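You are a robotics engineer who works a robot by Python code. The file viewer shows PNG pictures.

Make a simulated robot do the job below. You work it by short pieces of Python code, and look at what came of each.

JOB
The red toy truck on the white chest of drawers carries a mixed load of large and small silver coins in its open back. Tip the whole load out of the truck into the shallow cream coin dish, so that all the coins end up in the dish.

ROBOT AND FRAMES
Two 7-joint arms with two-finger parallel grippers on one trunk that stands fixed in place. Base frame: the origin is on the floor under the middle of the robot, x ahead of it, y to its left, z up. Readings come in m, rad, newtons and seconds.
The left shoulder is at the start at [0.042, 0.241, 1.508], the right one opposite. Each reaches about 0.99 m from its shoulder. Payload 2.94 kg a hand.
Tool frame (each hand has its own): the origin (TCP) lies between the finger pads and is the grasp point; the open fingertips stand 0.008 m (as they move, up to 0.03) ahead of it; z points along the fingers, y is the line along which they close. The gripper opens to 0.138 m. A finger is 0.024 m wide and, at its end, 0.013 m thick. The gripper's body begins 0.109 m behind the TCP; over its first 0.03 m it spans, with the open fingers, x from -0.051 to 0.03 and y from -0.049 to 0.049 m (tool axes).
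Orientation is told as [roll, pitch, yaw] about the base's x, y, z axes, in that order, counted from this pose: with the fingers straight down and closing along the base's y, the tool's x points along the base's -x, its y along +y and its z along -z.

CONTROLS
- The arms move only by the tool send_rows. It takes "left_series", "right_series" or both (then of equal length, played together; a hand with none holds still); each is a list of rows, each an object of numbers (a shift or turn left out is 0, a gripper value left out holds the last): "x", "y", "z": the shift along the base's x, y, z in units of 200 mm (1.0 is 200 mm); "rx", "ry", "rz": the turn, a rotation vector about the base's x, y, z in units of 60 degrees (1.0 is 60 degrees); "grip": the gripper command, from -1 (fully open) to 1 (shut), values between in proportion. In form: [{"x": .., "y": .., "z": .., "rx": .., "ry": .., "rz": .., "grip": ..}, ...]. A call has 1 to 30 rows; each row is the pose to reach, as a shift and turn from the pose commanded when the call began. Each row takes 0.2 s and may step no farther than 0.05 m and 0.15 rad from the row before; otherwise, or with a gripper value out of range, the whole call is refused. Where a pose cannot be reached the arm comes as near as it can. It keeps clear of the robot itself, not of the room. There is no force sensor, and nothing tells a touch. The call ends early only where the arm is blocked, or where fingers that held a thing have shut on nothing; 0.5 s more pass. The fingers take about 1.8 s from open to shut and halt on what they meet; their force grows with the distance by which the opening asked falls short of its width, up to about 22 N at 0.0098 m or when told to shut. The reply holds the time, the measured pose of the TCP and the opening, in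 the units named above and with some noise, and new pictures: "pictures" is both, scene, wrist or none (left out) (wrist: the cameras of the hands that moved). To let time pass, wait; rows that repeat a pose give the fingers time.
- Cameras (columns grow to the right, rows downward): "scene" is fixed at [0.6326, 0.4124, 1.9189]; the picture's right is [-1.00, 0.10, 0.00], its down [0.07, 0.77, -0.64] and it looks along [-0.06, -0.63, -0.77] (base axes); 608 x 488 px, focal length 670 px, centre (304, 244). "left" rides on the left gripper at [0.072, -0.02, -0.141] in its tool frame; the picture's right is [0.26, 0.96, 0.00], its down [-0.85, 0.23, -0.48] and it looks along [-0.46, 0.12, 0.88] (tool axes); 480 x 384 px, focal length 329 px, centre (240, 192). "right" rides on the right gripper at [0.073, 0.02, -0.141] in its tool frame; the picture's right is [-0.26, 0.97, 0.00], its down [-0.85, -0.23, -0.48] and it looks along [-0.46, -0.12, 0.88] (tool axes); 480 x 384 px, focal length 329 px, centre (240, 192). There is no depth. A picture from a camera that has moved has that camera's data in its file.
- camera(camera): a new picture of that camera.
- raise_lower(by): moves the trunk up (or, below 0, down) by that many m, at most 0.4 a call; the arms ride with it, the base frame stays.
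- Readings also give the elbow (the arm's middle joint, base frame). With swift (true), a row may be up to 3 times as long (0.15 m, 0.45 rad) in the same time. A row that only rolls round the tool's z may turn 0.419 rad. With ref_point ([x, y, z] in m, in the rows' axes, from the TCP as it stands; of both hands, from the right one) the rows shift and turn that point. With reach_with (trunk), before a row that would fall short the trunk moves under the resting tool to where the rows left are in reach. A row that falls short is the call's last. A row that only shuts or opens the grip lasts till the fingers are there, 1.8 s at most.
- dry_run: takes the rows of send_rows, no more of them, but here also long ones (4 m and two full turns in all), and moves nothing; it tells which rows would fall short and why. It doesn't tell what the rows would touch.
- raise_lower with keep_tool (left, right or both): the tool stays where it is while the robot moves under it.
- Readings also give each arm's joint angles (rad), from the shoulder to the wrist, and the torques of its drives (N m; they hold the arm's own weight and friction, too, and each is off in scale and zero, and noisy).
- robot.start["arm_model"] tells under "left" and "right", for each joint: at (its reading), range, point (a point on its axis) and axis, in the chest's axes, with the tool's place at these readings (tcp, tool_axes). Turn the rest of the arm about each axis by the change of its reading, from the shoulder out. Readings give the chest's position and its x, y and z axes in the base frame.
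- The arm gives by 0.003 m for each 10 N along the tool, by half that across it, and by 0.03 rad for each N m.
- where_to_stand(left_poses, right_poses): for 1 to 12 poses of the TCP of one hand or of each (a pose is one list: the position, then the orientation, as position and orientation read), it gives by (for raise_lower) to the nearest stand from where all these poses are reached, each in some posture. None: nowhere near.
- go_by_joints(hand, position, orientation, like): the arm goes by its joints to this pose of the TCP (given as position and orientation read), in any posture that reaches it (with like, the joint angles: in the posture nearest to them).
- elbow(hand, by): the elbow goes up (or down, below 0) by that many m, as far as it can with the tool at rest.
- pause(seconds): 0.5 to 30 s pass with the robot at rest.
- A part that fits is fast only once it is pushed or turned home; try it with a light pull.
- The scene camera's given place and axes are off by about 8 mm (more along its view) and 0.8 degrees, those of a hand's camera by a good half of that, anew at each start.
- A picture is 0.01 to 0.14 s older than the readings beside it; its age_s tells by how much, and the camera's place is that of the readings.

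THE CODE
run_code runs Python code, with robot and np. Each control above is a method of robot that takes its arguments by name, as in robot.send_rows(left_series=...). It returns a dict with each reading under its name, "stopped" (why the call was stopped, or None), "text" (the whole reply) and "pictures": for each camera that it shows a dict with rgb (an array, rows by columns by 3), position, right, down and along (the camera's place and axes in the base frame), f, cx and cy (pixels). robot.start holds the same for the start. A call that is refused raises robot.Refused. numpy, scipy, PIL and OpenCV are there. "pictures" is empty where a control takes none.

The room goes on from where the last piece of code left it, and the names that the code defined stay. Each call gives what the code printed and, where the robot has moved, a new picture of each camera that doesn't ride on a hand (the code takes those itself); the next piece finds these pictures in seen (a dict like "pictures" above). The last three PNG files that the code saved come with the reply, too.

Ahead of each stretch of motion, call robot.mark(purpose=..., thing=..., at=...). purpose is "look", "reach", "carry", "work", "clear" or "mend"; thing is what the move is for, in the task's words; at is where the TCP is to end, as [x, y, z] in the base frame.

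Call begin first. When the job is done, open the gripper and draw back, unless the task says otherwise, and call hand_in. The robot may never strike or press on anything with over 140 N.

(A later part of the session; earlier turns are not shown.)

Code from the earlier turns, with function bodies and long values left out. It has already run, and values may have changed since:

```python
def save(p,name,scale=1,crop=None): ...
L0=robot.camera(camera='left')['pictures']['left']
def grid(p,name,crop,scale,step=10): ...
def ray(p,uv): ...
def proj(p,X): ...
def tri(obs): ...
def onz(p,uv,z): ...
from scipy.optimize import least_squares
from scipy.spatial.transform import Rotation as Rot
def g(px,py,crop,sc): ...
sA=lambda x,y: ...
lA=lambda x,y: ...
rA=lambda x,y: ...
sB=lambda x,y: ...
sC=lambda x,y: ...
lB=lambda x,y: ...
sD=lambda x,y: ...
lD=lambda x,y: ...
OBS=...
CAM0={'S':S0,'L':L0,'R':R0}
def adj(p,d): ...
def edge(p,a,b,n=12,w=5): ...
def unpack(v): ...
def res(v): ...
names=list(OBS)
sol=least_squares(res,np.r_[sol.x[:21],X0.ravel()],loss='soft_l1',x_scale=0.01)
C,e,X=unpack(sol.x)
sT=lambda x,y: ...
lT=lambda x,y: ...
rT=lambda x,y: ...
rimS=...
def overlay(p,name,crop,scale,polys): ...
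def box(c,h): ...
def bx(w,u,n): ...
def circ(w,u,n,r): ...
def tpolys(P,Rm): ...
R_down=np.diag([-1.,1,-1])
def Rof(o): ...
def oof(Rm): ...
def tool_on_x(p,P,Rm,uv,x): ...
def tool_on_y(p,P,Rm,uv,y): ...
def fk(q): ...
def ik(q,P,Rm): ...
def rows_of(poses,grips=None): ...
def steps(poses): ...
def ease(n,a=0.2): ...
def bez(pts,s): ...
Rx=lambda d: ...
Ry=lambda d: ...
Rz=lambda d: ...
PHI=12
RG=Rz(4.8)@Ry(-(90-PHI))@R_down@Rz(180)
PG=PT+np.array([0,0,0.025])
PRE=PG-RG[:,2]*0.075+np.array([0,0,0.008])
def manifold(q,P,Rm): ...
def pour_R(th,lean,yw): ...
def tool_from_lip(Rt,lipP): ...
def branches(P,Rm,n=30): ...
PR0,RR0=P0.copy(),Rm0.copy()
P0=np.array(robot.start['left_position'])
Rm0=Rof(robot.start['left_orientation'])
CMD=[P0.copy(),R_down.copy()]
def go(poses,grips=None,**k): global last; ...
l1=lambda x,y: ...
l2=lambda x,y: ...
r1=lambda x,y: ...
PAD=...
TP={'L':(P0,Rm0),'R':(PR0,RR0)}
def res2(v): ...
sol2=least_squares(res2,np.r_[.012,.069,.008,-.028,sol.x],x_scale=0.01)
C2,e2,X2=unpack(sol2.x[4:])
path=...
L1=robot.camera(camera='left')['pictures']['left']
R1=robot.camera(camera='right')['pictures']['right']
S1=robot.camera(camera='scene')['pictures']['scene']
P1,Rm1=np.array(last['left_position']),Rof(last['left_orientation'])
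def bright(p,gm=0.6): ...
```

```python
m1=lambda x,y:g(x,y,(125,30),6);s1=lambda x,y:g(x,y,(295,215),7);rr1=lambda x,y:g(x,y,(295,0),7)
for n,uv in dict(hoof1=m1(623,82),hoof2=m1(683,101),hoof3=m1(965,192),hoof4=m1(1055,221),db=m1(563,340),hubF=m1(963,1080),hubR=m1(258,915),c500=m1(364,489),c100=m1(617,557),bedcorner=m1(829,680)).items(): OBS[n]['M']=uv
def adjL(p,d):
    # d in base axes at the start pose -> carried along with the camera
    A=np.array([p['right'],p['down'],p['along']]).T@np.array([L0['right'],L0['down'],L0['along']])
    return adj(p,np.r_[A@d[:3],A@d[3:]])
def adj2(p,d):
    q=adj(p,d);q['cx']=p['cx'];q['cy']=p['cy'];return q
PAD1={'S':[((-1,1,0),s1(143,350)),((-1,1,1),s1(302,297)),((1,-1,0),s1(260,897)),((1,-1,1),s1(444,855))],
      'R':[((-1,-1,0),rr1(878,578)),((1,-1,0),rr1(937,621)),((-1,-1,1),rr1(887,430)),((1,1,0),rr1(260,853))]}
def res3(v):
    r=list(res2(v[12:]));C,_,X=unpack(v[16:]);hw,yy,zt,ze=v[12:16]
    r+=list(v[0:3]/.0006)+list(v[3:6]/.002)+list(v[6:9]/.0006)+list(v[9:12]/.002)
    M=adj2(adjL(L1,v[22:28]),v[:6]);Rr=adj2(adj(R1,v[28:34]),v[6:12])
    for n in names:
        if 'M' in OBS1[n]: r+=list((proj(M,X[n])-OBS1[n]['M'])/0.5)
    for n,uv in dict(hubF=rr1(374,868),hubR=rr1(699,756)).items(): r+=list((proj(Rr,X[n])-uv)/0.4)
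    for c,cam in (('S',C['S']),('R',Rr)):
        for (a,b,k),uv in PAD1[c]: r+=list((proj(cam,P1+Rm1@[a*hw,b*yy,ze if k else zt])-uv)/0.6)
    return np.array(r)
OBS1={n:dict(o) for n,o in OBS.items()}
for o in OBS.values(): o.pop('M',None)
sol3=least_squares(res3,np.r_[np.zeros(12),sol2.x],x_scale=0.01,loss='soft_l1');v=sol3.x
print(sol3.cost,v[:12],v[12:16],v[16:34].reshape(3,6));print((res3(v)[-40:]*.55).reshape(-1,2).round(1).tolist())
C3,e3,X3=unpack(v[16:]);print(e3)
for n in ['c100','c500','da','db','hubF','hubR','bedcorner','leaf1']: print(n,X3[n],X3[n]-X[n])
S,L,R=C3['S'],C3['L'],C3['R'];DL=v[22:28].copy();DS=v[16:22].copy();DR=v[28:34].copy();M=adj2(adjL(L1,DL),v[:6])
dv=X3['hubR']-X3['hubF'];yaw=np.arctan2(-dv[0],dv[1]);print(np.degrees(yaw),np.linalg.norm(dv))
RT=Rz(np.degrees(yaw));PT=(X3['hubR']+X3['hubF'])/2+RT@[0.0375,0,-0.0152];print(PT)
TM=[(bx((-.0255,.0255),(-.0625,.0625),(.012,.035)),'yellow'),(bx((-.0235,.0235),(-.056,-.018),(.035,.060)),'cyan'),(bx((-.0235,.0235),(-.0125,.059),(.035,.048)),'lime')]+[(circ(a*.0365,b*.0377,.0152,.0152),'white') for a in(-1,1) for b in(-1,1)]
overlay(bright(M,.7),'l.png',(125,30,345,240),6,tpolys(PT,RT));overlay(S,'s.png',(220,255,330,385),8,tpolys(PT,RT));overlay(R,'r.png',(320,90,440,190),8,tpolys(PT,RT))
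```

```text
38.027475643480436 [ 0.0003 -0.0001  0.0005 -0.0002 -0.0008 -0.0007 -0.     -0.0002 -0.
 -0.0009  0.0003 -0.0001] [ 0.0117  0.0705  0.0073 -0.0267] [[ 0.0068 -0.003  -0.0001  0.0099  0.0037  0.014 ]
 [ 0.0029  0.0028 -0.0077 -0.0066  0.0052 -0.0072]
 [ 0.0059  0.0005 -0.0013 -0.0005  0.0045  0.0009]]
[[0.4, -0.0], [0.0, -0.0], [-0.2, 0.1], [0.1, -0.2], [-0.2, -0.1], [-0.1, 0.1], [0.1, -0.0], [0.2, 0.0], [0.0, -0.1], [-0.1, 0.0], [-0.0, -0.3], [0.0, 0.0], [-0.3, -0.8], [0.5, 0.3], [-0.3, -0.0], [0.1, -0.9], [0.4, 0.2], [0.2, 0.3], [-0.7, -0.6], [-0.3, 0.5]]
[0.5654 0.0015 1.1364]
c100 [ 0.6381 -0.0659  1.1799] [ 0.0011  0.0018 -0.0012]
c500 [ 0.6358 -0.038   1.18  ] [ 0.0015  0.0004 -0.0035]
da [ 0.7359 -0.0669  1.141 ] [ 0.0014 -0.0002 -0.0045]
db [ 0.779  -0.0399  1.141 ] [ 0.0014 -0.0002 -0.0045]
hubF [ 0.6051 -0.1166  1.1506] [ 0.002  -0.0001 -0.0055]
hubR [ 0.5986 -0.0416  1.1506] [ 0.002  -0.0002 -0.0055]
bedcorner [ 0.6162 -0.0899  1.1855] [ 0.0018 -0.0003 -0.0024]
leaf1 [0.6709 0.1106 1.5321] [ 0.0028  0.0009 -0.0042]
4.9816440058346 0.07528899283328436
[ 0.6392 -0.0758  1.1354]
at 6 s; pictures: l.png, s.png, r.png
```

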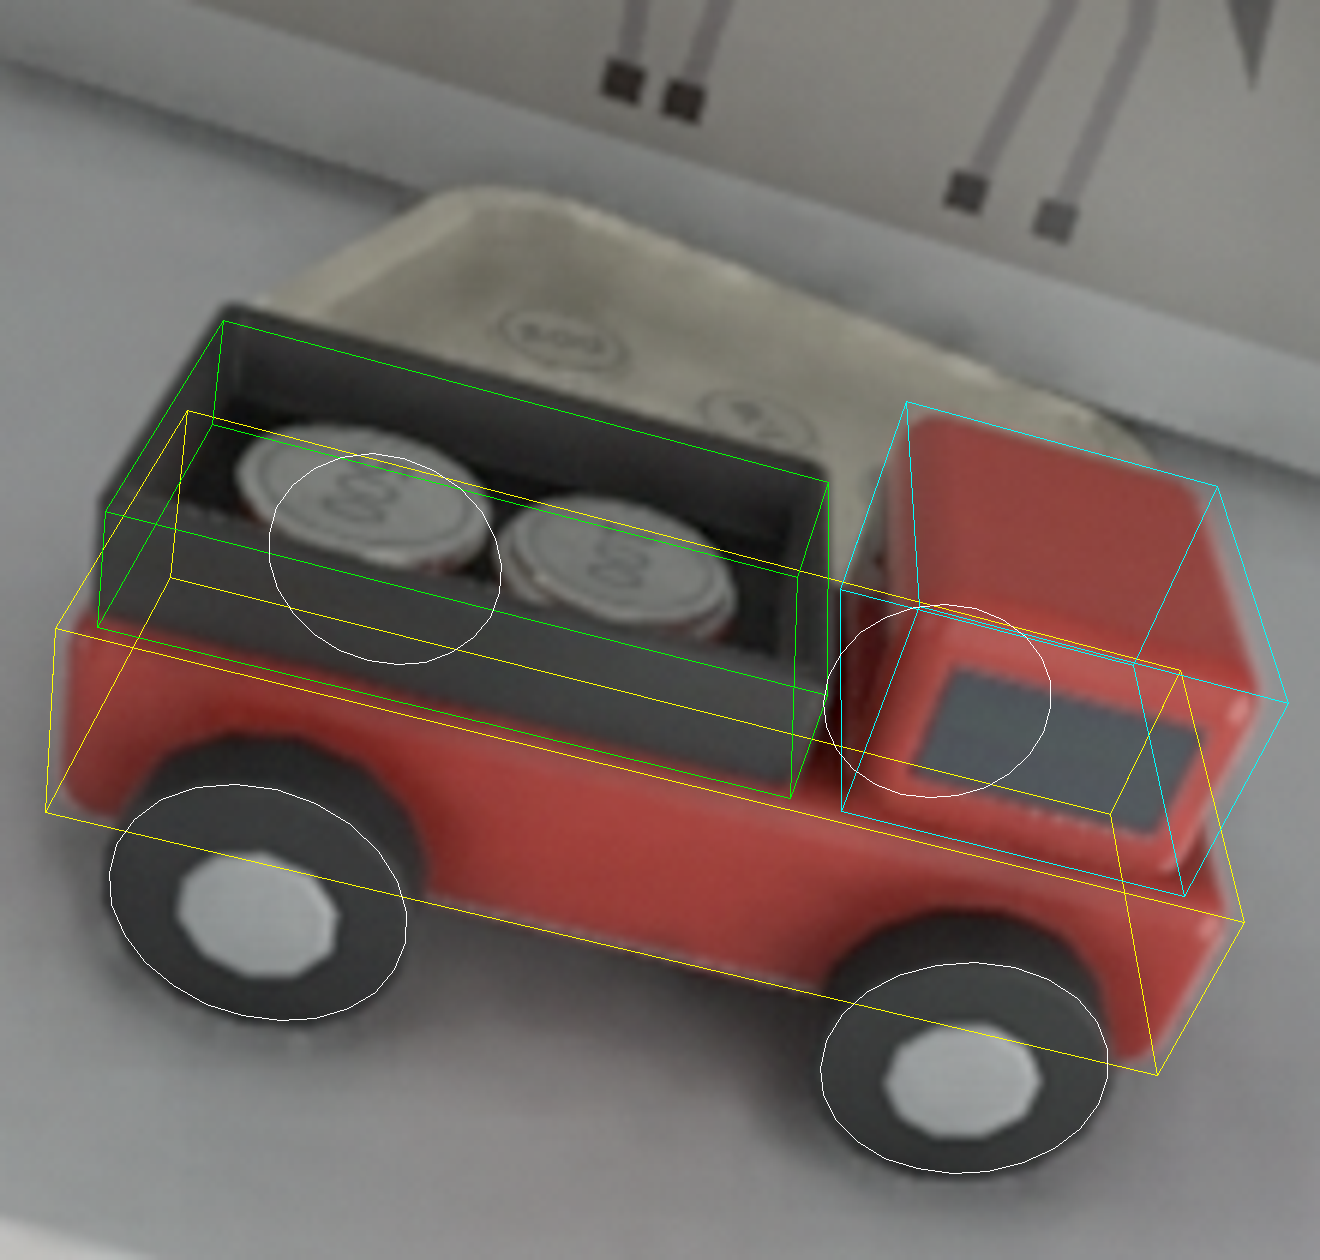

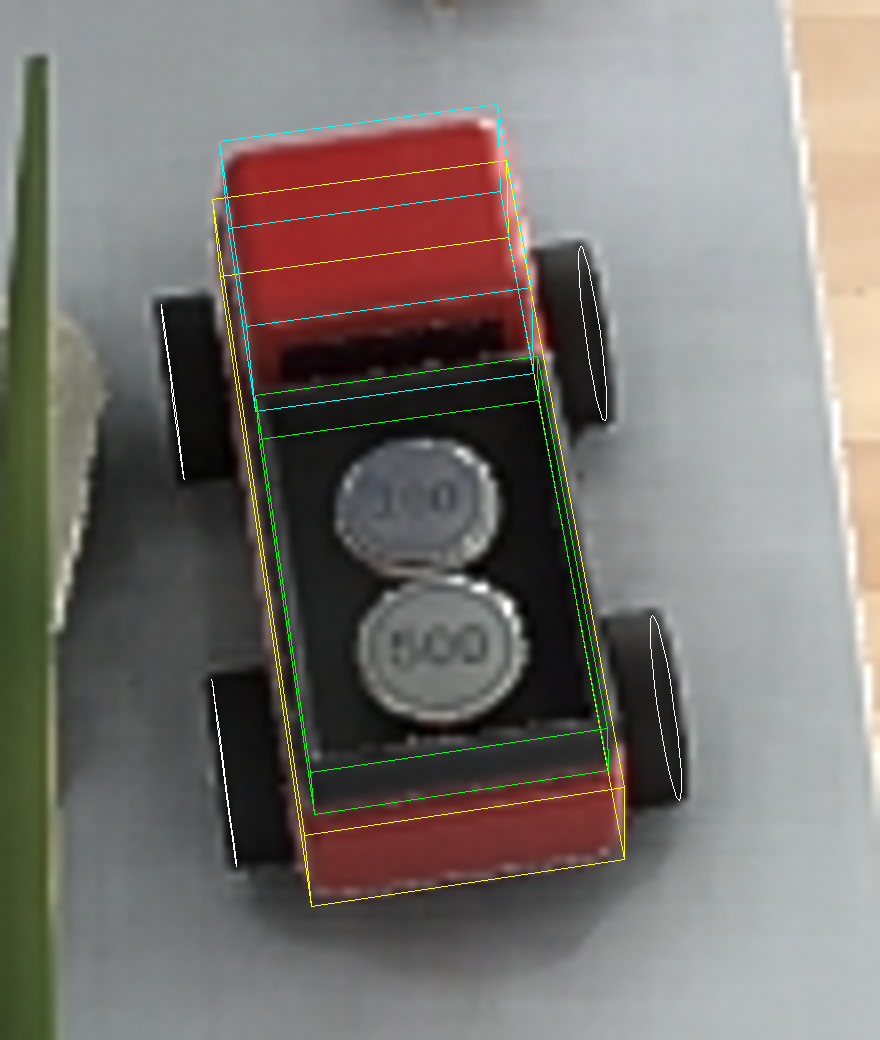

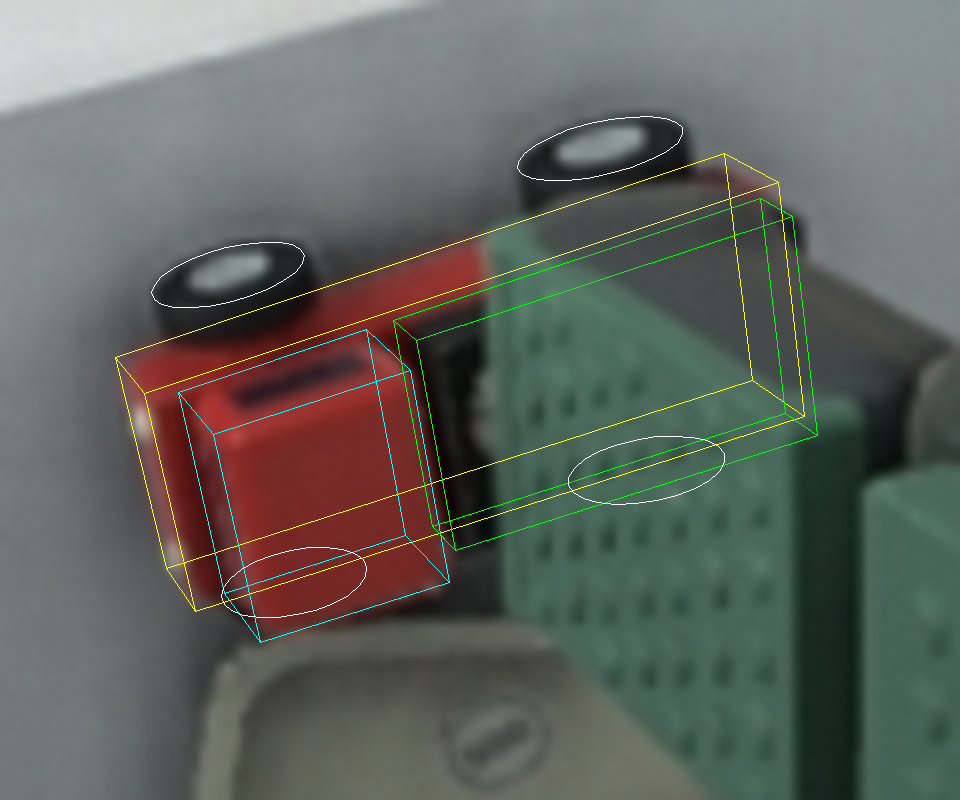

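```python
PT=np.array([0.6386,-0.0759,1.1352]);RT=Rz(5.0)
TM=[(bx((-.0255,.0255),(-.062,.062),(.012,.0365)),'yellow'),(bx((-.0235,.0235),(-.055,-.018),(.0365,.060)),'cyan'),(bx((-.0235,.0235),(-.0125,.0595),(.0365,.0503)),'lime')]+[(circ(a*.0365,b*.0377,.0155,.0155),'white') for a in(-1,1) for b in(-1,1)]
RG=RT@Ry(-(90-PHI))@R_down@Rz(180);PG=PT+RT@[0.001,0,0.0248]
A=CMD[0].copy()
path=[(bez([A,A+(PG-A)*[.5,.5,.65],PG],s),RG) for s in ease(8,0.3)]
robot.mark(purpose='reach',thing='red toy truck',at=PG.tolist())
go(path)
def look():
    global Lc,Sc,Rc,Pc,Rmc
    Lc=adjL(robot.camera(camera='left')['pictures']['left'],DL);Rc=adj(robot.camera(camera='right')['pictures']['right'],DR);Sc=adj(robot.camera(camera='scene')['pictures']['scene'],DS)
    Pc,Rmc=np.array(last['left_position']),Rof(last['left_orientation'])
look()
overlay(bright(Lc,.7),'l.png',(0,0,480,384),2,tpolys(PT,RT));overlay(Sc,'s.png',(200,220,380,400),5,tpolys(PT,RT));overlay(Rc,'r.png',(290,70,450,210),6,[])
```

```text
stopped None t 8.3
cmd [ 0.6396 -0.0758  1.16  ] [ 0.      1.3614 -3.0543]
pos [0.6371, -0.0777, 1.1605] rot err [-0.0011  0.0033  0.0014] gap 0.1379
q [1.674, 0.052, -2.318, 1.62, 0.421, -1.58, -0.461] tau [24.47, 8.58, 6.88, -3.13, -0.93, -1.42, 0.0] elbow [0.4008, 0.1296, 1.4862]
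at 8 s; pictures: scene, l.png, s.png, r.png
```

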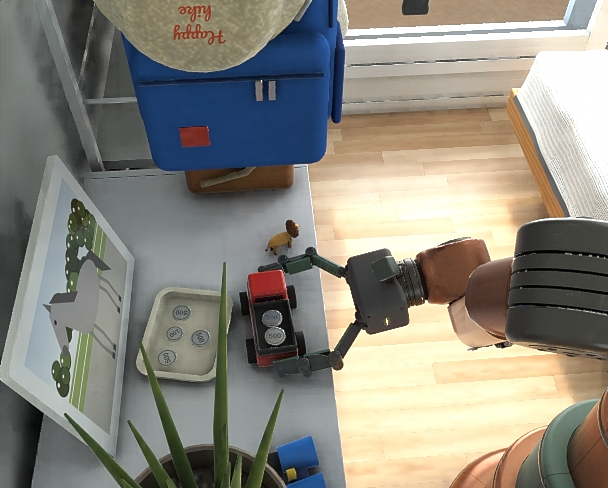

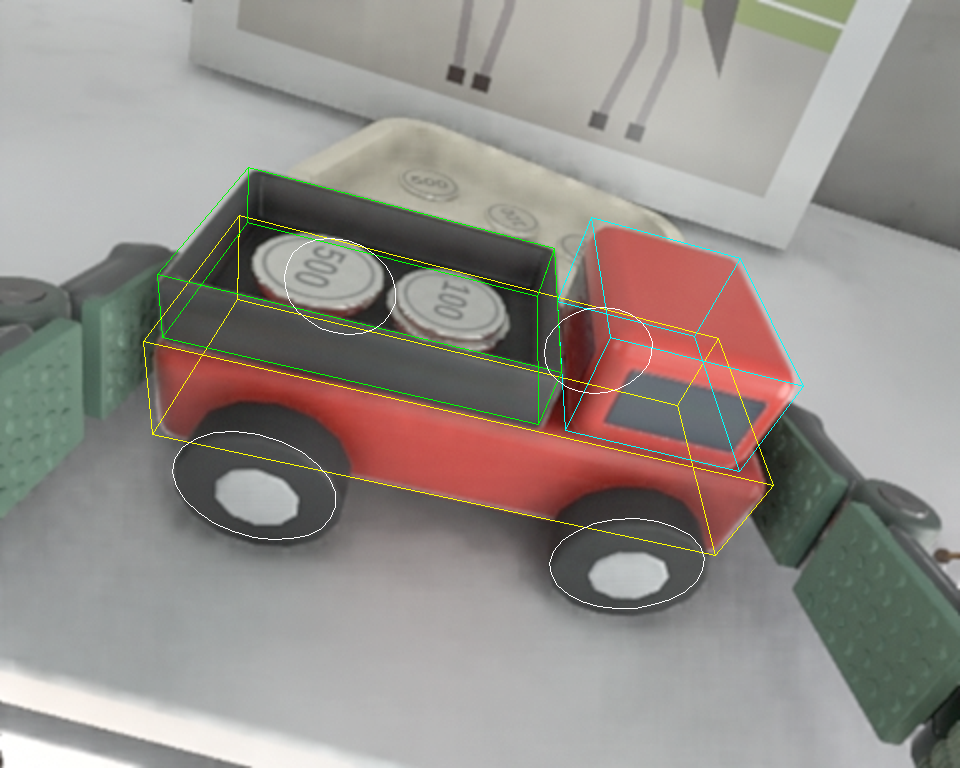

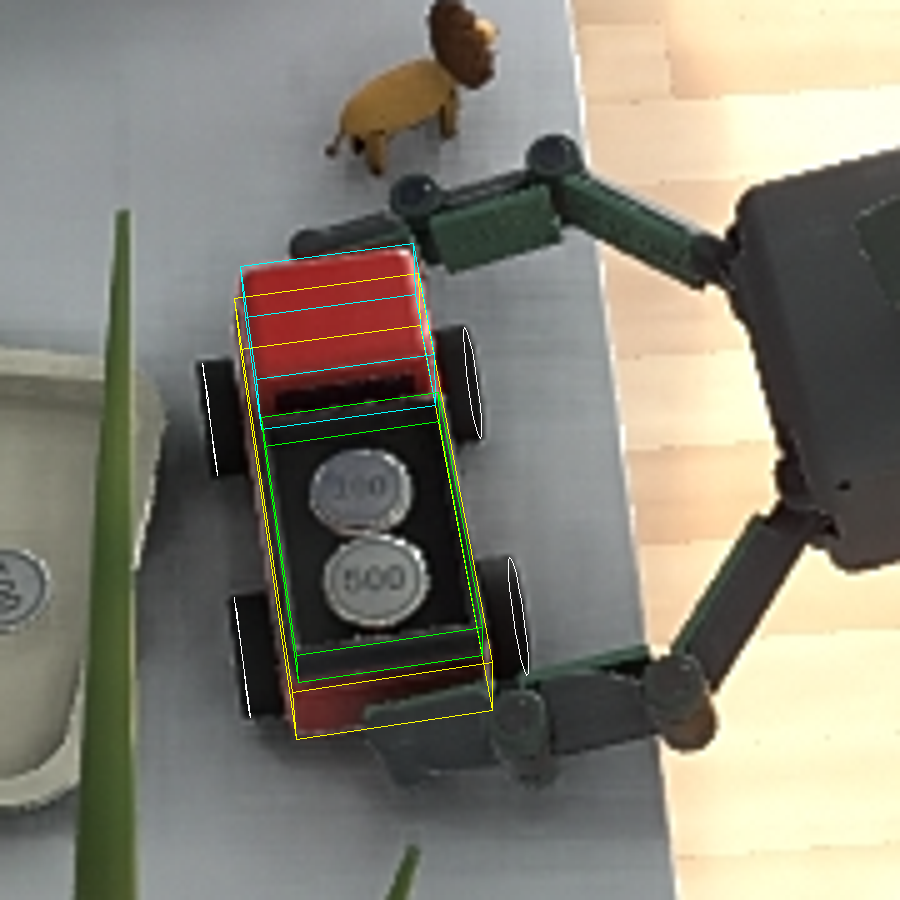

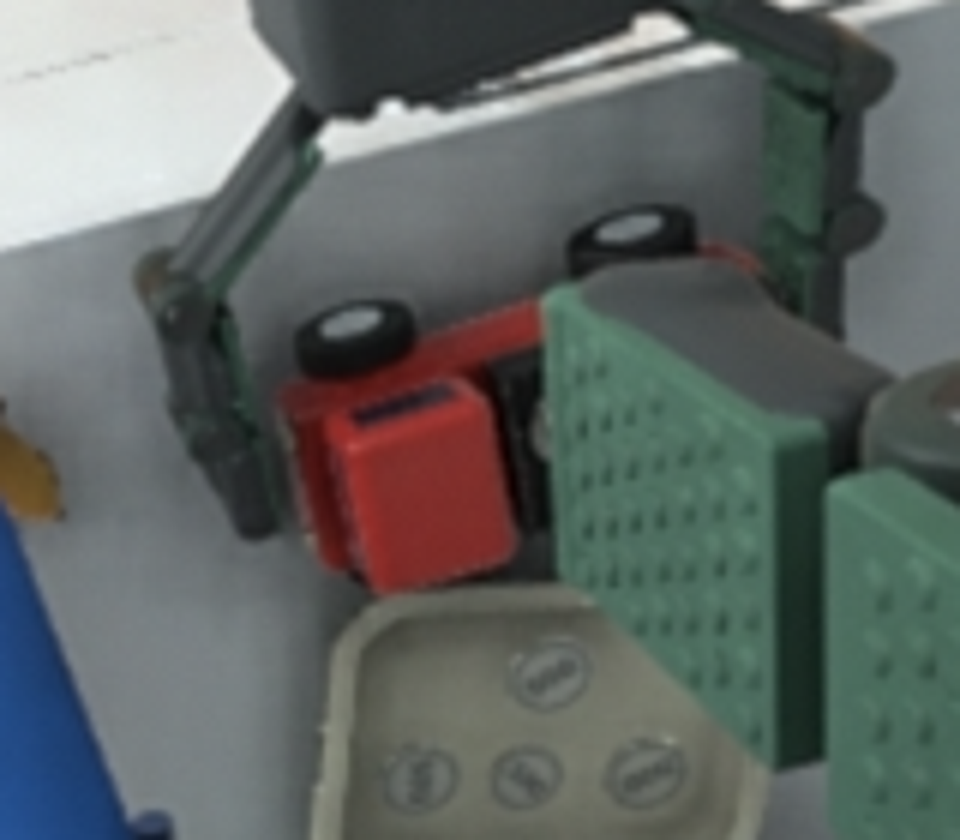

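```python
go([(PG,RG)],[1.0])
look()
overlay(bright(Lc,.7),'l.png',(0,0,480,384),2,tpolys(PT,RT));overlay(Sc,'s.png',(200,220,380,400),5,tpolys(PT,RT));overlay(Rc,'r.png',(290,70,450,210),6,[])
```

```text
stopped None t 9.4
cmd [ 0.6396 -0.0758  1.16  ] [ 0.      1.3614 -3.0543]
pos [0.6371, -0.078, 1.1604] rot err [-0.001   0.0023 -0.0006] gap 0.1248
q [1.674, 0.052, -2.318, 1.618, 0.421, -1.58, -0.461] tau [23.53, 6.82, 7.26, -1.7, -0.78, -1.0, 0.1] elbow [0.4008, 0.1296, 1.4862]
at 9 s; pictures: scene, l.png, s.png, r.png
```

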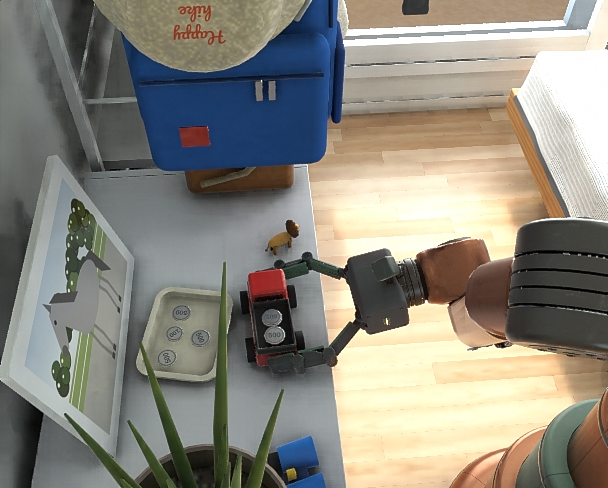

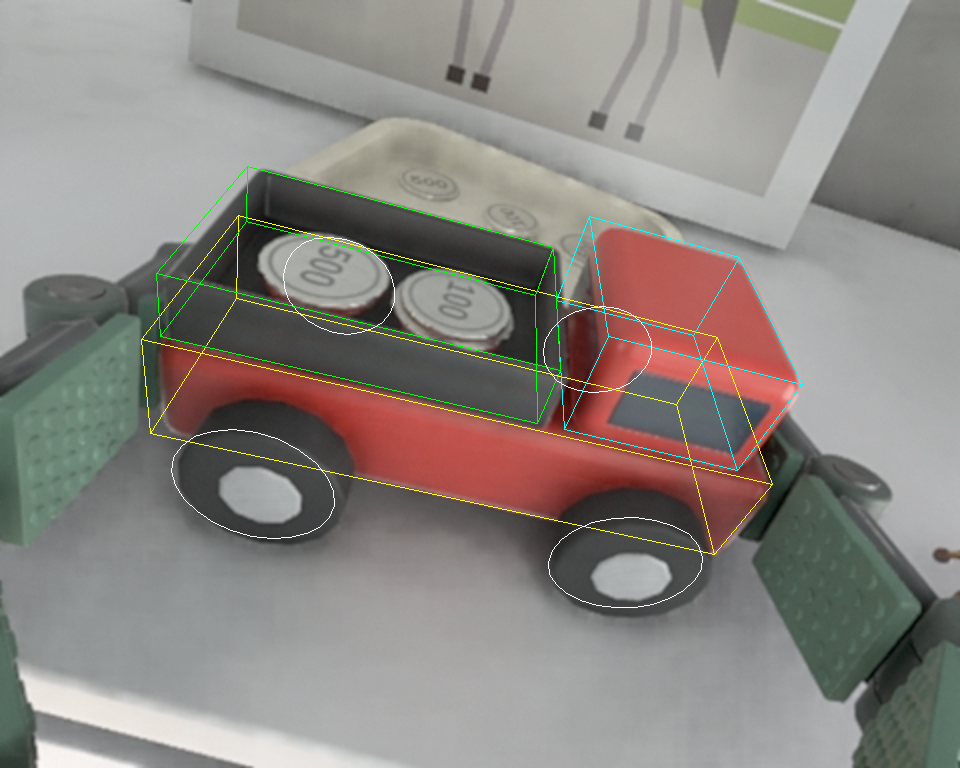

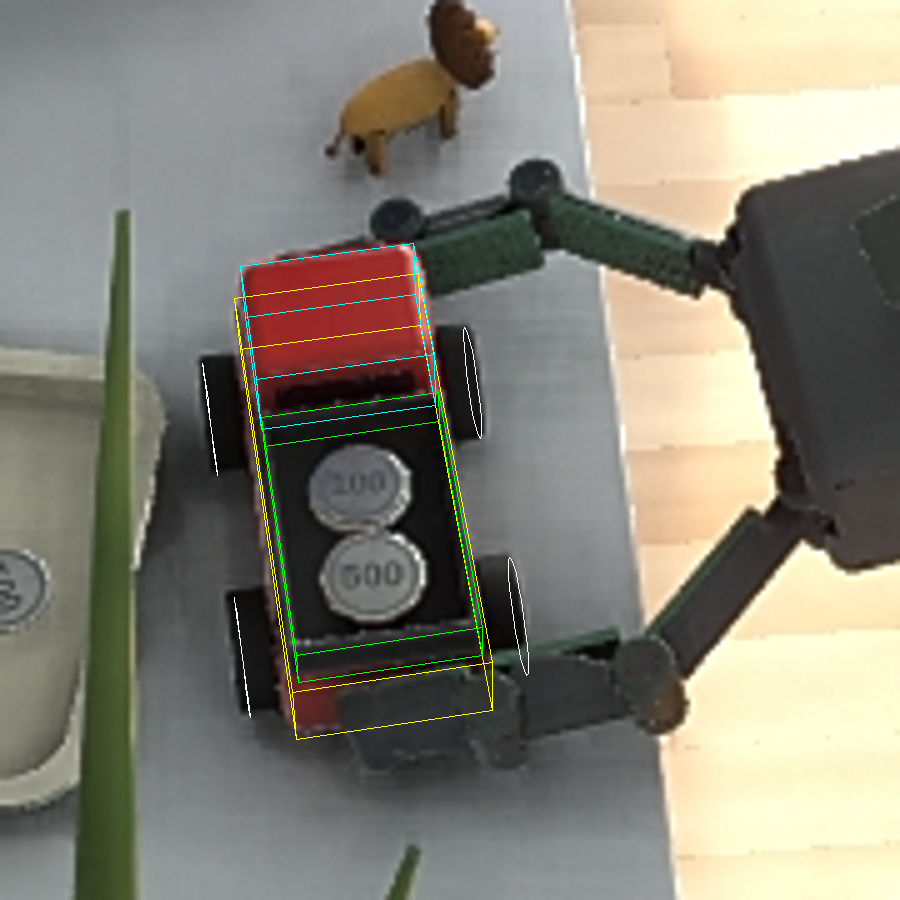

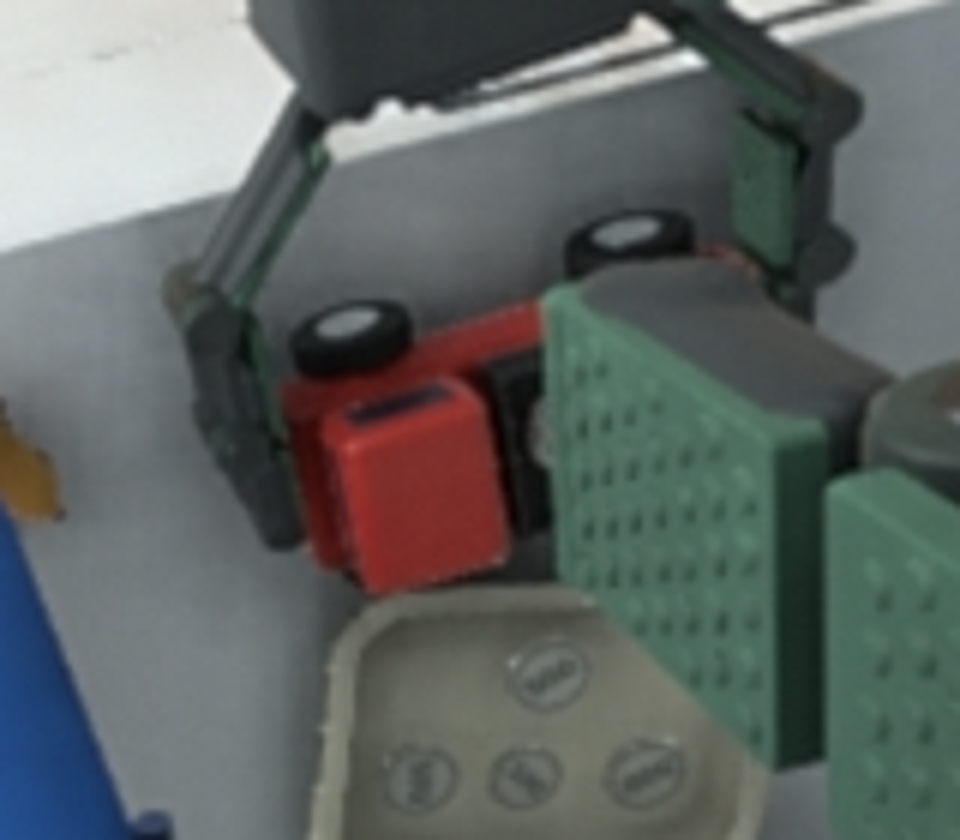

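```python
PTg=PT+[0.0005,-0.0015,0];PGm,RGm=Pc.copy(),Rmc.copy()
TOOL_T=(RT.T@RGm,RT.T@(PGm-PTg));print(TOOL_T)
def sdf(xy,c,a,hx,hy,r):
    p=(xy-c)@Rz(a)[:2,:2];q=np.abs(p)-[hx-r,hy-r]
    return np.linalg.norm(np.maximum(q,0),axis=-1)+np.minimum(q.max(-1),0)-r
rims=[(S,rimS),(R,[rT(*p) for p in [(152,835),(170,890),(230,914),(400,908),(580,898),(660,865),(188,600),(420,541)]]),(L,[lD(*p) for p in [(350,160),(550,252),(608,335),(560,490),(480,578),(320,522)]]),(M,[m1(*p) for p in [(300,283),(420,205),(490,186),(600,210),(800,295),(1000,375),(1110,420)]])]
def rd(v): return np.concatenate([sdf(np.array([onz(c,uv,v[6])[:2] for uv in U]),v[:2],v[2],v[3],v[4],v[5]) for c,U in rims])
sd_=least_squares(rd,[.752,-.07,-11,.056,.071,.018,1.152],x_scale=[1,1,500,1,1,1,1]);DV=sd_.x;print(DV,np.abs(sd_.fun).max())
def hfield(xy,m=0.004):
    d=sdf(xy,DV[:2],*DV[2:6]);h=np.where(xy[:,0]>0.56,1.1355,0.)
    return np.where(d<m,np.clip(DV[6]+(d+0.007+m)*1.2,1.1415,DV[6]),h)
def cloud(x,y,z,st=0.004):
    G=np.stack(np.meshgrid(*[np.linspace(a,b,max(2,int(abs(b-a)/st)+1)) for a,b in(x,y,z)],indexing='ij'),-1);m=np.ones(G.shape[:3],bool);m[1:-1,1:-1,1:-1]=False;return G[m]
GP=[]
for s in(1,-1):
    GP+=[cloud((-.012,.012),(s*.0625,s*.0765),(-.064,.015))]+[circ(x,s*.073,z,.009) for x in(-.015,0,.015) for z in(-.025,-.064)]
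GP+=[cloud((-.051,.03),(-.049,.049),(-.19,-.109),.01),cloud((-.055,.055),(-.055,.055),(-.31,-.19),.01),cloud((.03,.095),(-.045,.005),(-.17,-.125),.01)]
GPc=np.vstack(GP)
TPc=np.vstack([cloud((-.0255,.0255),(-.062,.062),(.012,.0365)),cloud((-.0235,.0235),(-.055,-.018),(.0365,.06)),cloud((-.0235,.0235),(-.0125,.0595),(.0365,.0503))]+[circ(a,b*.0377,.0155,.0155) for a in(-.037,-.026,.026,.037) for b in(-1,1)])
ALL=np.vstack([GPc,(TPc-TOOL_T[1])@TOOL_T[0]])
def clear(P,Rm):
    W=ALL@Rm.T+P;c=W[:,2]-hfield(W[:,:2]);i=c.argmin();return c[i],ALL[i]
LIP=np.array([0.006,0.0595,0.0503]);DA=DV[2];ED=Rz(DA)
def pourR(th,psi=22): return Rz(DA)@Rx(-th)@Rz(psi)
LXY=np.r_[DV[:2],0]+ED@[0.002,-0.016,0]
for psi in(16,24,32):
  for th in(0,30,50,70,80,90,100,110,120,130,140):
    P,Rm=tool_from_lip(pourR(th,psi),LXY+[0,0,1.2]);c,pt=clear(P,Rm);print(psi,th,round(1.2-c,4),pt.round(3),'wrist',(P-Rm[:,2]*.257-[0,0,c]).round(3))
def truck_now(P,Rm):
    Rt=Rm@TOOL_T[0].T;return P-Rt@TOOL_T[1],Rt
def gpolys(P,Rm): return [(circ(x,s*.073,z,.009)@Rm.T+P,'magenta') for x in(-.015,.015) for z in(-.025,-.064) for s in(1,-1)]+[(bx((-.012,.012),(s*.0625,s*.0765),(-.064,.015))@Rm.T+P,'magenta') for s in(1,-1)]
overlay(Sc,'s.png',(200,220,380,400),5,gpolys(Pc,Rmc))
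```

```text
(array([[ 0.2102, -0.0006,  0.9777],
       [ 0.0007, -1.    , -0.0007],
       [ 0.9777,  0.0008, -0.2102]]), array([-0.002 , -0.0004,  0.0252]))
[  0.7536  -0.0716 -11.6405   0.0549   0.0696   0.0214   1.1508] 0.0023974929620667156
16 0 1.1965 [-0.028 -0.027 -0.03 ] wrist [ 0.498 -0.167  1.225]
16 30 1.1847 [-0.012 -0.076  0.015] wrist [ 0.505 -0.136  1.274]
16 50 1.1803 [-0.012 -0.076  0.015] wrist [ 0.512 -0.1    1.298]
16 70 1.1712 [-0.012 -0.076  0.015] wrist [ 0.521 -0.057  1.302]
16 80 1.1672 [-0.012 -0.076  0.015] wrist [ 0.526 -0.035  1.299]
16 90 1.1647 [-0.012 -0.076  0.015] wrist [ 0.53  -0.012  1.294]
16 100 1.1604 [-0.012 -0.076  0.015] wrist [0.535 0.009 1.282]
16 110 1.1532 [ 0.012 -0.076  0.015] wrist [0.539 0.029 1.264]
16 120 1.1516 [ 0.012 -0.076 -0.039] wrist [0.542 0.047 1.249]
16 130 1.1618 [ 0.095 -0.045 -0.125] wrist [0.546 0.062 1.242]
16 140 1.1789 [ 0.095 -0.045 -0.125] wrist [0.548 0.074 1.24 ]
24 0 1.199 [-0.03  -0.03  -0.029] wrist [ 0.512 -0.201  1.228]
24 30 1.185 [-0.016 -0.034  0.043] wrist [ 0.519 -0.166  1.29 ]
24 50 1.1801 [-0.012 -0.076  0.015] wrist [ 0.528 -0.124  1.321]
24 70 1.171 [-0.012 -0.076  0.015] wrist [ 0.539 -0.072  1.331]
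24 80 1.167 [-0.012 -0.076  0.015] wrist [ 0.544 -0.044  1.33 ]
24 90 1.1645 [-0.012 -0.076  0.015] wrist [ 0.55  -0.016  1.325]
24 100 1.1601 [-0.012 -0.076  0.015] wrist [0.555 0.01  1.313]
24 110 1.1536 [ 0.012 -0.076  0.015] wrist [0.561 0.035 1.294]
24 120 1.1496 [ 0.012 -0.076  0.015] wrist [0.565 0.058 1.274]
24 130 1.1512 [ 0.095 -0.045 -0.125] wrist [0.569 0.078 1.255]
24 140 1.17 [ 0.095 -0.045 -0.125] wrist [0.573 0.094 1.251]
32 0 1.2005 [-0.031 -0.034 -0.029] wrist [ 0.53  -0.234  1.229]
32 30 1.1888 [-0.016 -0.034  0.043] wrist [ 0.538 -0.195  1.308]
32 50 1.1809 [-0.016 -0.038  0.043] wrist [ 0.548 -0.146  1.344]
32 70 1.1715 [-0.014 -0.046  0.043] wrist [ 0.56  -0.086  1.358]
32 80 1.1665 [-0.012 -0.076  0.015] wrist [ 0.567 -0.054  1.357]
32 90 1.1639 [-0.012 -0.076  0.015] wrist [ 0.574 -0.021  1.352]
32 100 1.1594 [-0.012 -0.076  0.015] wrist [0.58 0.01 1.34]
32 110 1.1536 [ 0.012 -0.076  0.015] wrist [0.586 0.04  1.32 ]
32 120 1.1496 [ 0.012 -0.076  0.015] wrist [0.592 0.067 1.298]
32 130 1.1486 [ 0.03 -0.06  0.02] wrist [0.597 0.09  1.274]
32 140 1.1619 [ 0.095 -0.045 -0.125] wrist [0.601 0.11  1.261]
at 9 s; pictures: s.png
```

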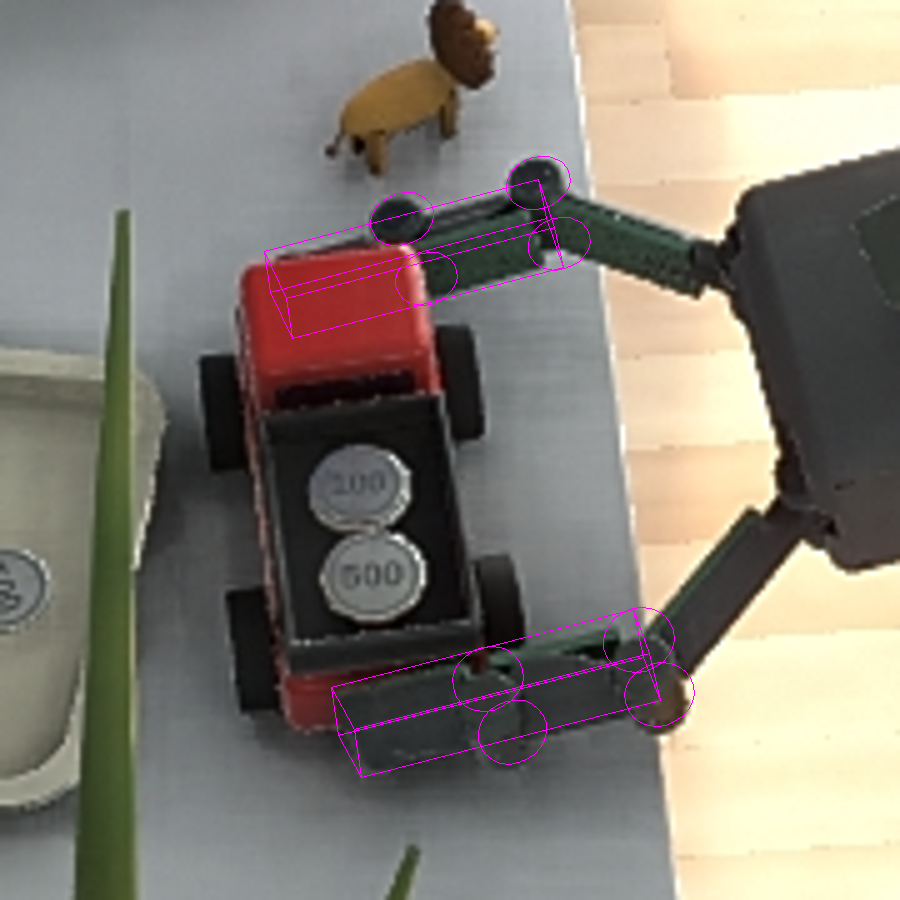

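```python
from scipy.interpolate import PchipInterpolator as PC
def boxd(W,lo,hi): return np.linalg.norm(np.maximum(np.maximum(np.array(lo)-W,W-np.array(hi)),0),axis=1).min()
def report(path,ev=1):
    for i,(P,Rm) in enumerate(path):
        if i%ev and i!=len(path)-1: continue
        W=ALL@Rm.T+P;Pt,Rt=truck_now(P,Rm)
        print(i,'th %.0f'%np.degrees(np.arccos(min(1,Rt[2,2]))),'lip',(Pt+Rt@LIP).round(3),'clr %.4f'%clear(P,Rm)[0],'bag %.3f'%boxd(W,(.54,-.5,1.28),(.8,-.217,1.8)),'lion %.3f'%boxd(W,(.585,-.245,1.1),(.64,-.2,1.19)),'pic %.3f'%(0.828+(W[:,2]-1.135)*.25-W[:,0]).min(),'bino %.3f'%boxd(W,(.58,.09,1.1),(.66,.18,1.175)),'pot %.3f'%(np.hypot(W[:,0]-.72,W[:,1]-.235).min()-.1))
    print(steps(path))
def lipxy(a,b): return np.r_[DV[:2],0]+ED@[a,b,0]
Pt0,Rt0=truck_now(*CMD);L_0=Pt0+Rt0@LIP
psi0=5-DA
keys=np.array([np.r_[L_0,0,psi0],np.r_[L_0+[0.004,-0.001,0.024],0,psi0],np.r_[L_0+[0.05,-0.015,0.040],3,psi0+1],np.r_[lipxy(-0.012,0.014)+[0,0,1.214],16,psi0+4],np.r_[lipxy(0.002,0.002)+[0,0,1.197],38,24],np.r_[lipxy(0.002,-0.009)+[0,0,1.184],60,24]])
F=PC([0,0.17,0.38,0.6,0.8,1],keys)
R0err=Rot.from_matrix(Rt0@pourR(0,psi0).T).as_rotvec();print(R0err)
path=[tool_from_lip(Rot.from_rotvec(R0err*(1-s)).as_matrix()@pourR(*F(s)[3:]),F(s)[:3]) for s in ease(24,0.12)]
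report(path);print(robot.dry_run(left_series=rows_of(path))['text'])
FP=PC([60,80,90,100,110,120,130],np.array([lipxy(.002,b)+[0,0,z] for b,z in[(-.009,1.184),(-.016,1.1725),(-.017,1.1695),(-.018,1.167),(-.019,1.165),(-.02,1.165),(-.02,1.167)]]))
report([tool_from_lip(pourR(t,24),FP(t)) for t in range(60,131,10)])
```

```text
[ 0.001  -0.0023  0.0006]
0 th 0 lip [ 0.642 -0.015  1.187] clr 0.0006 bag 0.103 lion 0.037 pic 0.146 bino 0.086 pot 0.143
1 th 0 lip [ 0.642 -0.015  1.191] clr 0.0047 bag 0.101 lion 0.037 pic 0.147 bino 0.086 pot 0.143
2 th 0 lip [ 0.643 -0.016  1.197] clr 0.0111 bag 0.096 lion 0.037 pic 0.148 bino 0.086 pot 0.143
3 th 0 lip [ 0.644 -0.016  1.204] clr 0.0176 bag 0.091 lion 0.036 pic 0.148 bino 0.087 pot 0.143
4 th 0 lip [ 0.646 -0.016  1.209] clr 0.0080 bag 0.086 lion 0.036 pic 0.148 bino 0.088 pot 0.143
5 th 0 lip [ 0.651 -0.018  1.214] clr 0.0132 bag 0.081 lion 0.034 pic 0.144 bino 0.089 pot 0.143
6 th 1 lip [ 0.661 -0.021  1.219] clr 0.0187 bag 0.074 lion 0.031 pic 0.135 bino 0.093 pot 0.144
7 th 1 lip [ 0.674 -0.024  1.223] clr 0.0219 bag 0.067 lion 0.029 pic 0.123 bino 0.098 pot 0.145
8 th 2 lip [ 0.687 -0.029  1.225] clr 0.0245 bag 0.061 lion 0.027 pic 0.111 bino 0.103 pot 0.148
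9 th 4 lip [ 0.699 -0.033  1.225] clr 0.0294 bag 0.055 lion 0.025 pic 0.100 bino 0.108 pot 0.152
10 th 6 lip [ 0.712 -0.038  1.223] clr 0.0309 bag 0.047 lion 0.028 pic 0.086 bino 0.115 pot 0.157
11 th 9 lip [ 0.725 -0.044  1.221] clr 0.0248 bag 0.039 lion 0.024 pic 0.073 bino 0.125 pot 0.163
12 th 12 lip [ 0.737 -0.05   1.218] clr 0.0238 bag 0.031 lion 0.018 pic 0.061 bino 0.134 pot 0.169
13 th 16 lip [ 0.744 -0.055  1.214] clr 0.0241 bag 0.024 lion 0.016 pic 0.053 bino 0.140 pot 0.175
14 th 20 lip [ 0.748 -0.059  1.211] clr 0.0240 bag 0.017 lion 0.022 pic 0.048 bino 0.144 pot 0.180
15 th 25 lip [ 0.752 -0.063  1.207] clr 0.0217 bag 0.010 lion 0.030 pic 0.044 bino 0.148 pot 0.184
16 th 31 lip [ 0.755 -0.066  1.202] clr 0.0178 bag 0.002 lion 0.037 pic 0.041 bino 0.151 pot 0.189
17 th 36 lip [ 0.756 -0.069  1.198] clr 0.0145 bag 0.005 lion 0.044 pic 0.040 bino 0.154 pot 0.182
18 th 41 lip [ 0.756 -0.072  1.195] clr 0.0121 bag 0.010 lion 0.050 pic 0.041 bino 0.156 pot 0.175
19 th 47 lip [ 0.756 -0.075  1.191] clr 0.0102 bag 0.016 lion 0.055 pic 0.042 bino 0.157 pot 0.168
20 th 52 lip [ 0.755 -0.077  1.188] clr 0.0089 bag 0.021 lion 0.060 pic 0.042 bino 0.158 pot 0.161
21 th 56 lip [ 0.755 -0.079  1.186] clr 0.0082 bag 0.026 lion 0.065 pic 0.043 bino 0.154 pot 0.155
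22 th 59 lip [ 0.754 -0.08   1.184] clr 0.0080 bag 0.030 lion 0.067 pic 0.044 bino 0.149 pot 0.151
23 th 60 lip [ 0.754 -0.081  1.184] clr 0.0079 bag 0.031 lion 0.068 pic 0.044 bino 0.147 pot 0.150
(np.float64(0.015481815349527854), 0.10012201191851847)
every row is in reach
0 th 60 lip [ 0.754 -0.081  1.184] clr 0.0079 bag 0.031 lion 0.068 pic 0.044 bino 0.147 pot 0.150
1 th 70 lip [ 0.753 -0.085  1.177] clr 0.0063 bag 0.042 lion 0.074 pic 0.044 bino 0.127 pot 0.138
2 th 80 lip [ 0.752 -0.088  1.172] clr 0.0055 bag 0.058 lion 0.081 pic 0.042 bino 0.106 pot 0.124
3 th 90 lip [ 0.752 -0.089  1.17 ] clr 0.0038 bag 0.073 lion 0.092 pic 0.040 bino 0.085 pot 0.108
4 th 100 lip [ 0.752 -0.09   1.167] clr 0.0066 bag 0.084 lion 0.104 pic 0.037 bino 0.063 pot 0.089
5 th 110 lip [ 0.752 -0.091  1.165] clr 0.0105 bag 0.097 lion 0.106 pic 0.034 bino 0.042 pot 0.074
6 th 120 lip [ 0.752 -0.092  1.165] clr 0.0154 bag 0.110 lion 0.106 pic 0.030 bino 0.028 pot 0.060
7 th 130 lip [ 0.752 -0.092  1.167] clr 0.0158 bag 0.113 lion 0.109 pic 0.026 bino 0.015 pot 0.042
(np.float64(0.14737674760571848), 1.0558504695550877)
at 9 s; pictures: scene
```

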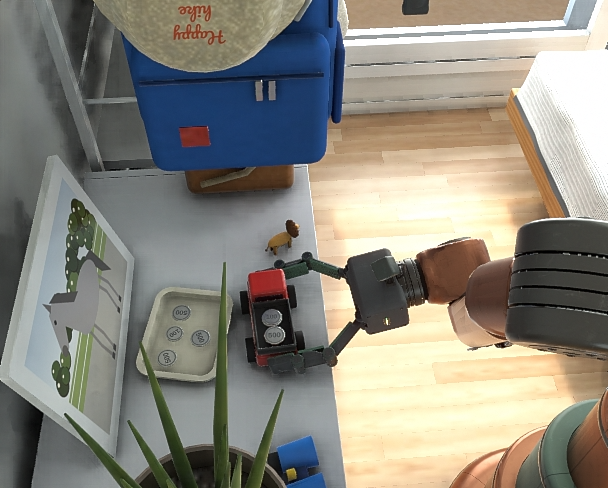

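```python
keys=np.array([np.r_[L_0,0,psi0],np.r_[L_0+[0.002,0,0.026],0,psi0],np.r_[L_0+[0.05,-0.010,0.041],3,14],np.r_[lipxy(-0.012,0.024)+[0,0,1.215],16,12],np.r_[lipxy(0.002,0.010)+[0,0,1.198],38,15],np.r_[lipxy(0.002,-0.006)+[0,0,1.185],60,21]])
F=PC([0,0.17,0.38,0.6,0.8,1],keys)
path=[tool_from_lip(Rot.from_rotvec(R0err*(1-s)).as_matrix()@pourR(*F(s)[3:]),F(s)[:3]) for s in ease(24,0.12)]
report(path,2)
bag=min(boxd(ALL@Rm.T+P,(.54,-.5,1.28),(.8,-.217,1.8)) for P,Rm in path);t=robot.dry_run(left_series=rows_of(path))['text'];print(bag,t)
if bag>0.03 and t.startswith('every') and min(clear(*p)[0] for p in path[2:])>0.007:
    robot.mark(purpose='carry',thing='red toy truck',at=path[-1][0].tolist())
    go(path);look()
    def show():
        tp=tpolys(*truck_now(Pc,Rmc))
        overlay(bright(Lc,.7),'l.png',(0,0,480,384),2,tp[2:3]);overlay(Sc,'s.png',(110,190,330,410),5,[]);overlay(bright(Rc,.7),'r.png',(300,100,460,250),6,[])
    show()
```

```text
0 th 0 lip [ 0.642 -0.015  1.187] clr 0.0007 bag 0.103 lion 0.037 pic 0.146 bino 0.086 pot 0.143
2 th 0 lip [ 0.643 -0.015  1.198] clr 0.0124 bag 0.095 lion 0.037 pic 0.149 bino 0.086 pot 0.143
4 th 0 lip [ 0.644 -0.015  1.211] clr 0.0251 bag 0.085 lion 0.037 pic 0.150 bino 0.087 pot 0.143
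6 th 1 lip [ 0.659 -0.018  1.22 ] clr 0.0203 bag 0.076 lion 0.035 pic 0.139 bino 0.090 pot 0.142
8 th 2 lip [ 0.687 -0.024  1.226] clr 0.0256 bag 0.066 lion 0.034 pic 0.117 bino 0.096 pot 0.144
10 th 6 lip [ 0.712 -0.031  1.224] clr 0.0320 bag 0.057 lion 0.033 pic 0.095 bino 0.106 pot 0.148
12 th 12 lip [ 0.738 -0.041  1.219] clr 0.0241 bag 0.046 lion 0.042 pic 0.070 bino 0.116 pot 0.155
14 th 20 lip [ 0.75  -0.049  1.212] clr 0.0232 bag 0.038 lion 0.036 pic 0.058 bino 0.125 pot 0.165
16 th 31 lip [ 0.756 -0.057  1.203] clr 0.0181 bag 0.031 lion 0.043 pic 0.053 bino 0.133 pot 0.166
18 th 41 lip [ 0.758 -0.065  1.196] clr 0.0129 bag 0.026 lion 0.057 pic 0.052 bino 0.140 pot 0.157
20 th 52 lip [ 0.757 -0.072  1.189] clr 0.0097 bag 0.028 lion 0.066 pic 0.053 bino 0.149 pot 0.150
22 th 59 lip [ 0.755 -0.077  1.185] clr 0.0088 bag 0.033 lion 0.070 pic 0.050 bino 0.141 pot 0.145
23 th 60 lip [ 0.754 -0.078  1.185] clr 0.0088 bag 0.034 lion 0.071 pic 0.050 bino 0.140 pot 0.145
(np.float64(0.014278525610745767), 0.09993598645605443)
0.024805604058763128 every row is in reach
at 9 s; pictures: scene
```

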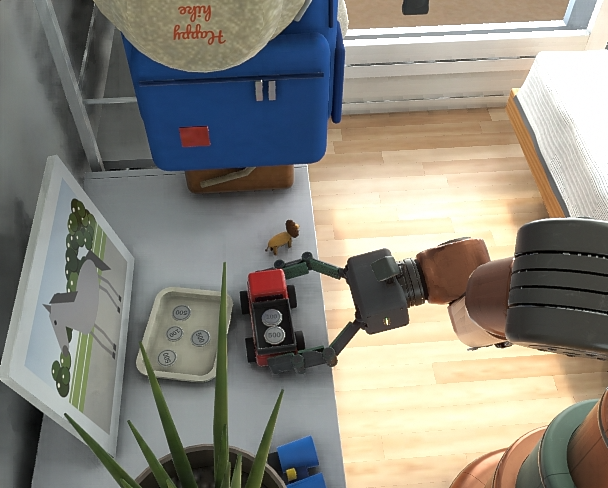

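```python
robot.mark(purpose='carry',thing='red toy truck',at=path[-1][0].tolist())
go(path);look()
def show():
    tp=tpolys(*truck_now(Pc,Rmc))
    overlay(bright(Lc,.7),'l.png',(0,0,480,384),2,tp[2:3]);overlay(Sc,'s.png',(110,190,330,410),5,[]);overlay(bright(Rc,.7),'r.png',(300,100,460,250),6,[])
show()
```

```text
stopped None t 14.7
cmd [ 0.7577 -0.1308  1.2234] [ 1.1038  0.4368 -1.992 ]
pos [0.7576, -0.1319, 1.225] rot err [-0.0008  0.0002 -0.0001] gap 0.1248
q [1.518, 0.309, -1.862, 1.381, 0.22, -0.995, -0.03] tau [30.1, 7.98, 13.25, -2.96, -1.63, -0.9, 0.06] elbow [0.4139, 0.2242, 1.4654]
at 15 s; pictures: scene, l.png, s.png, r.png
```

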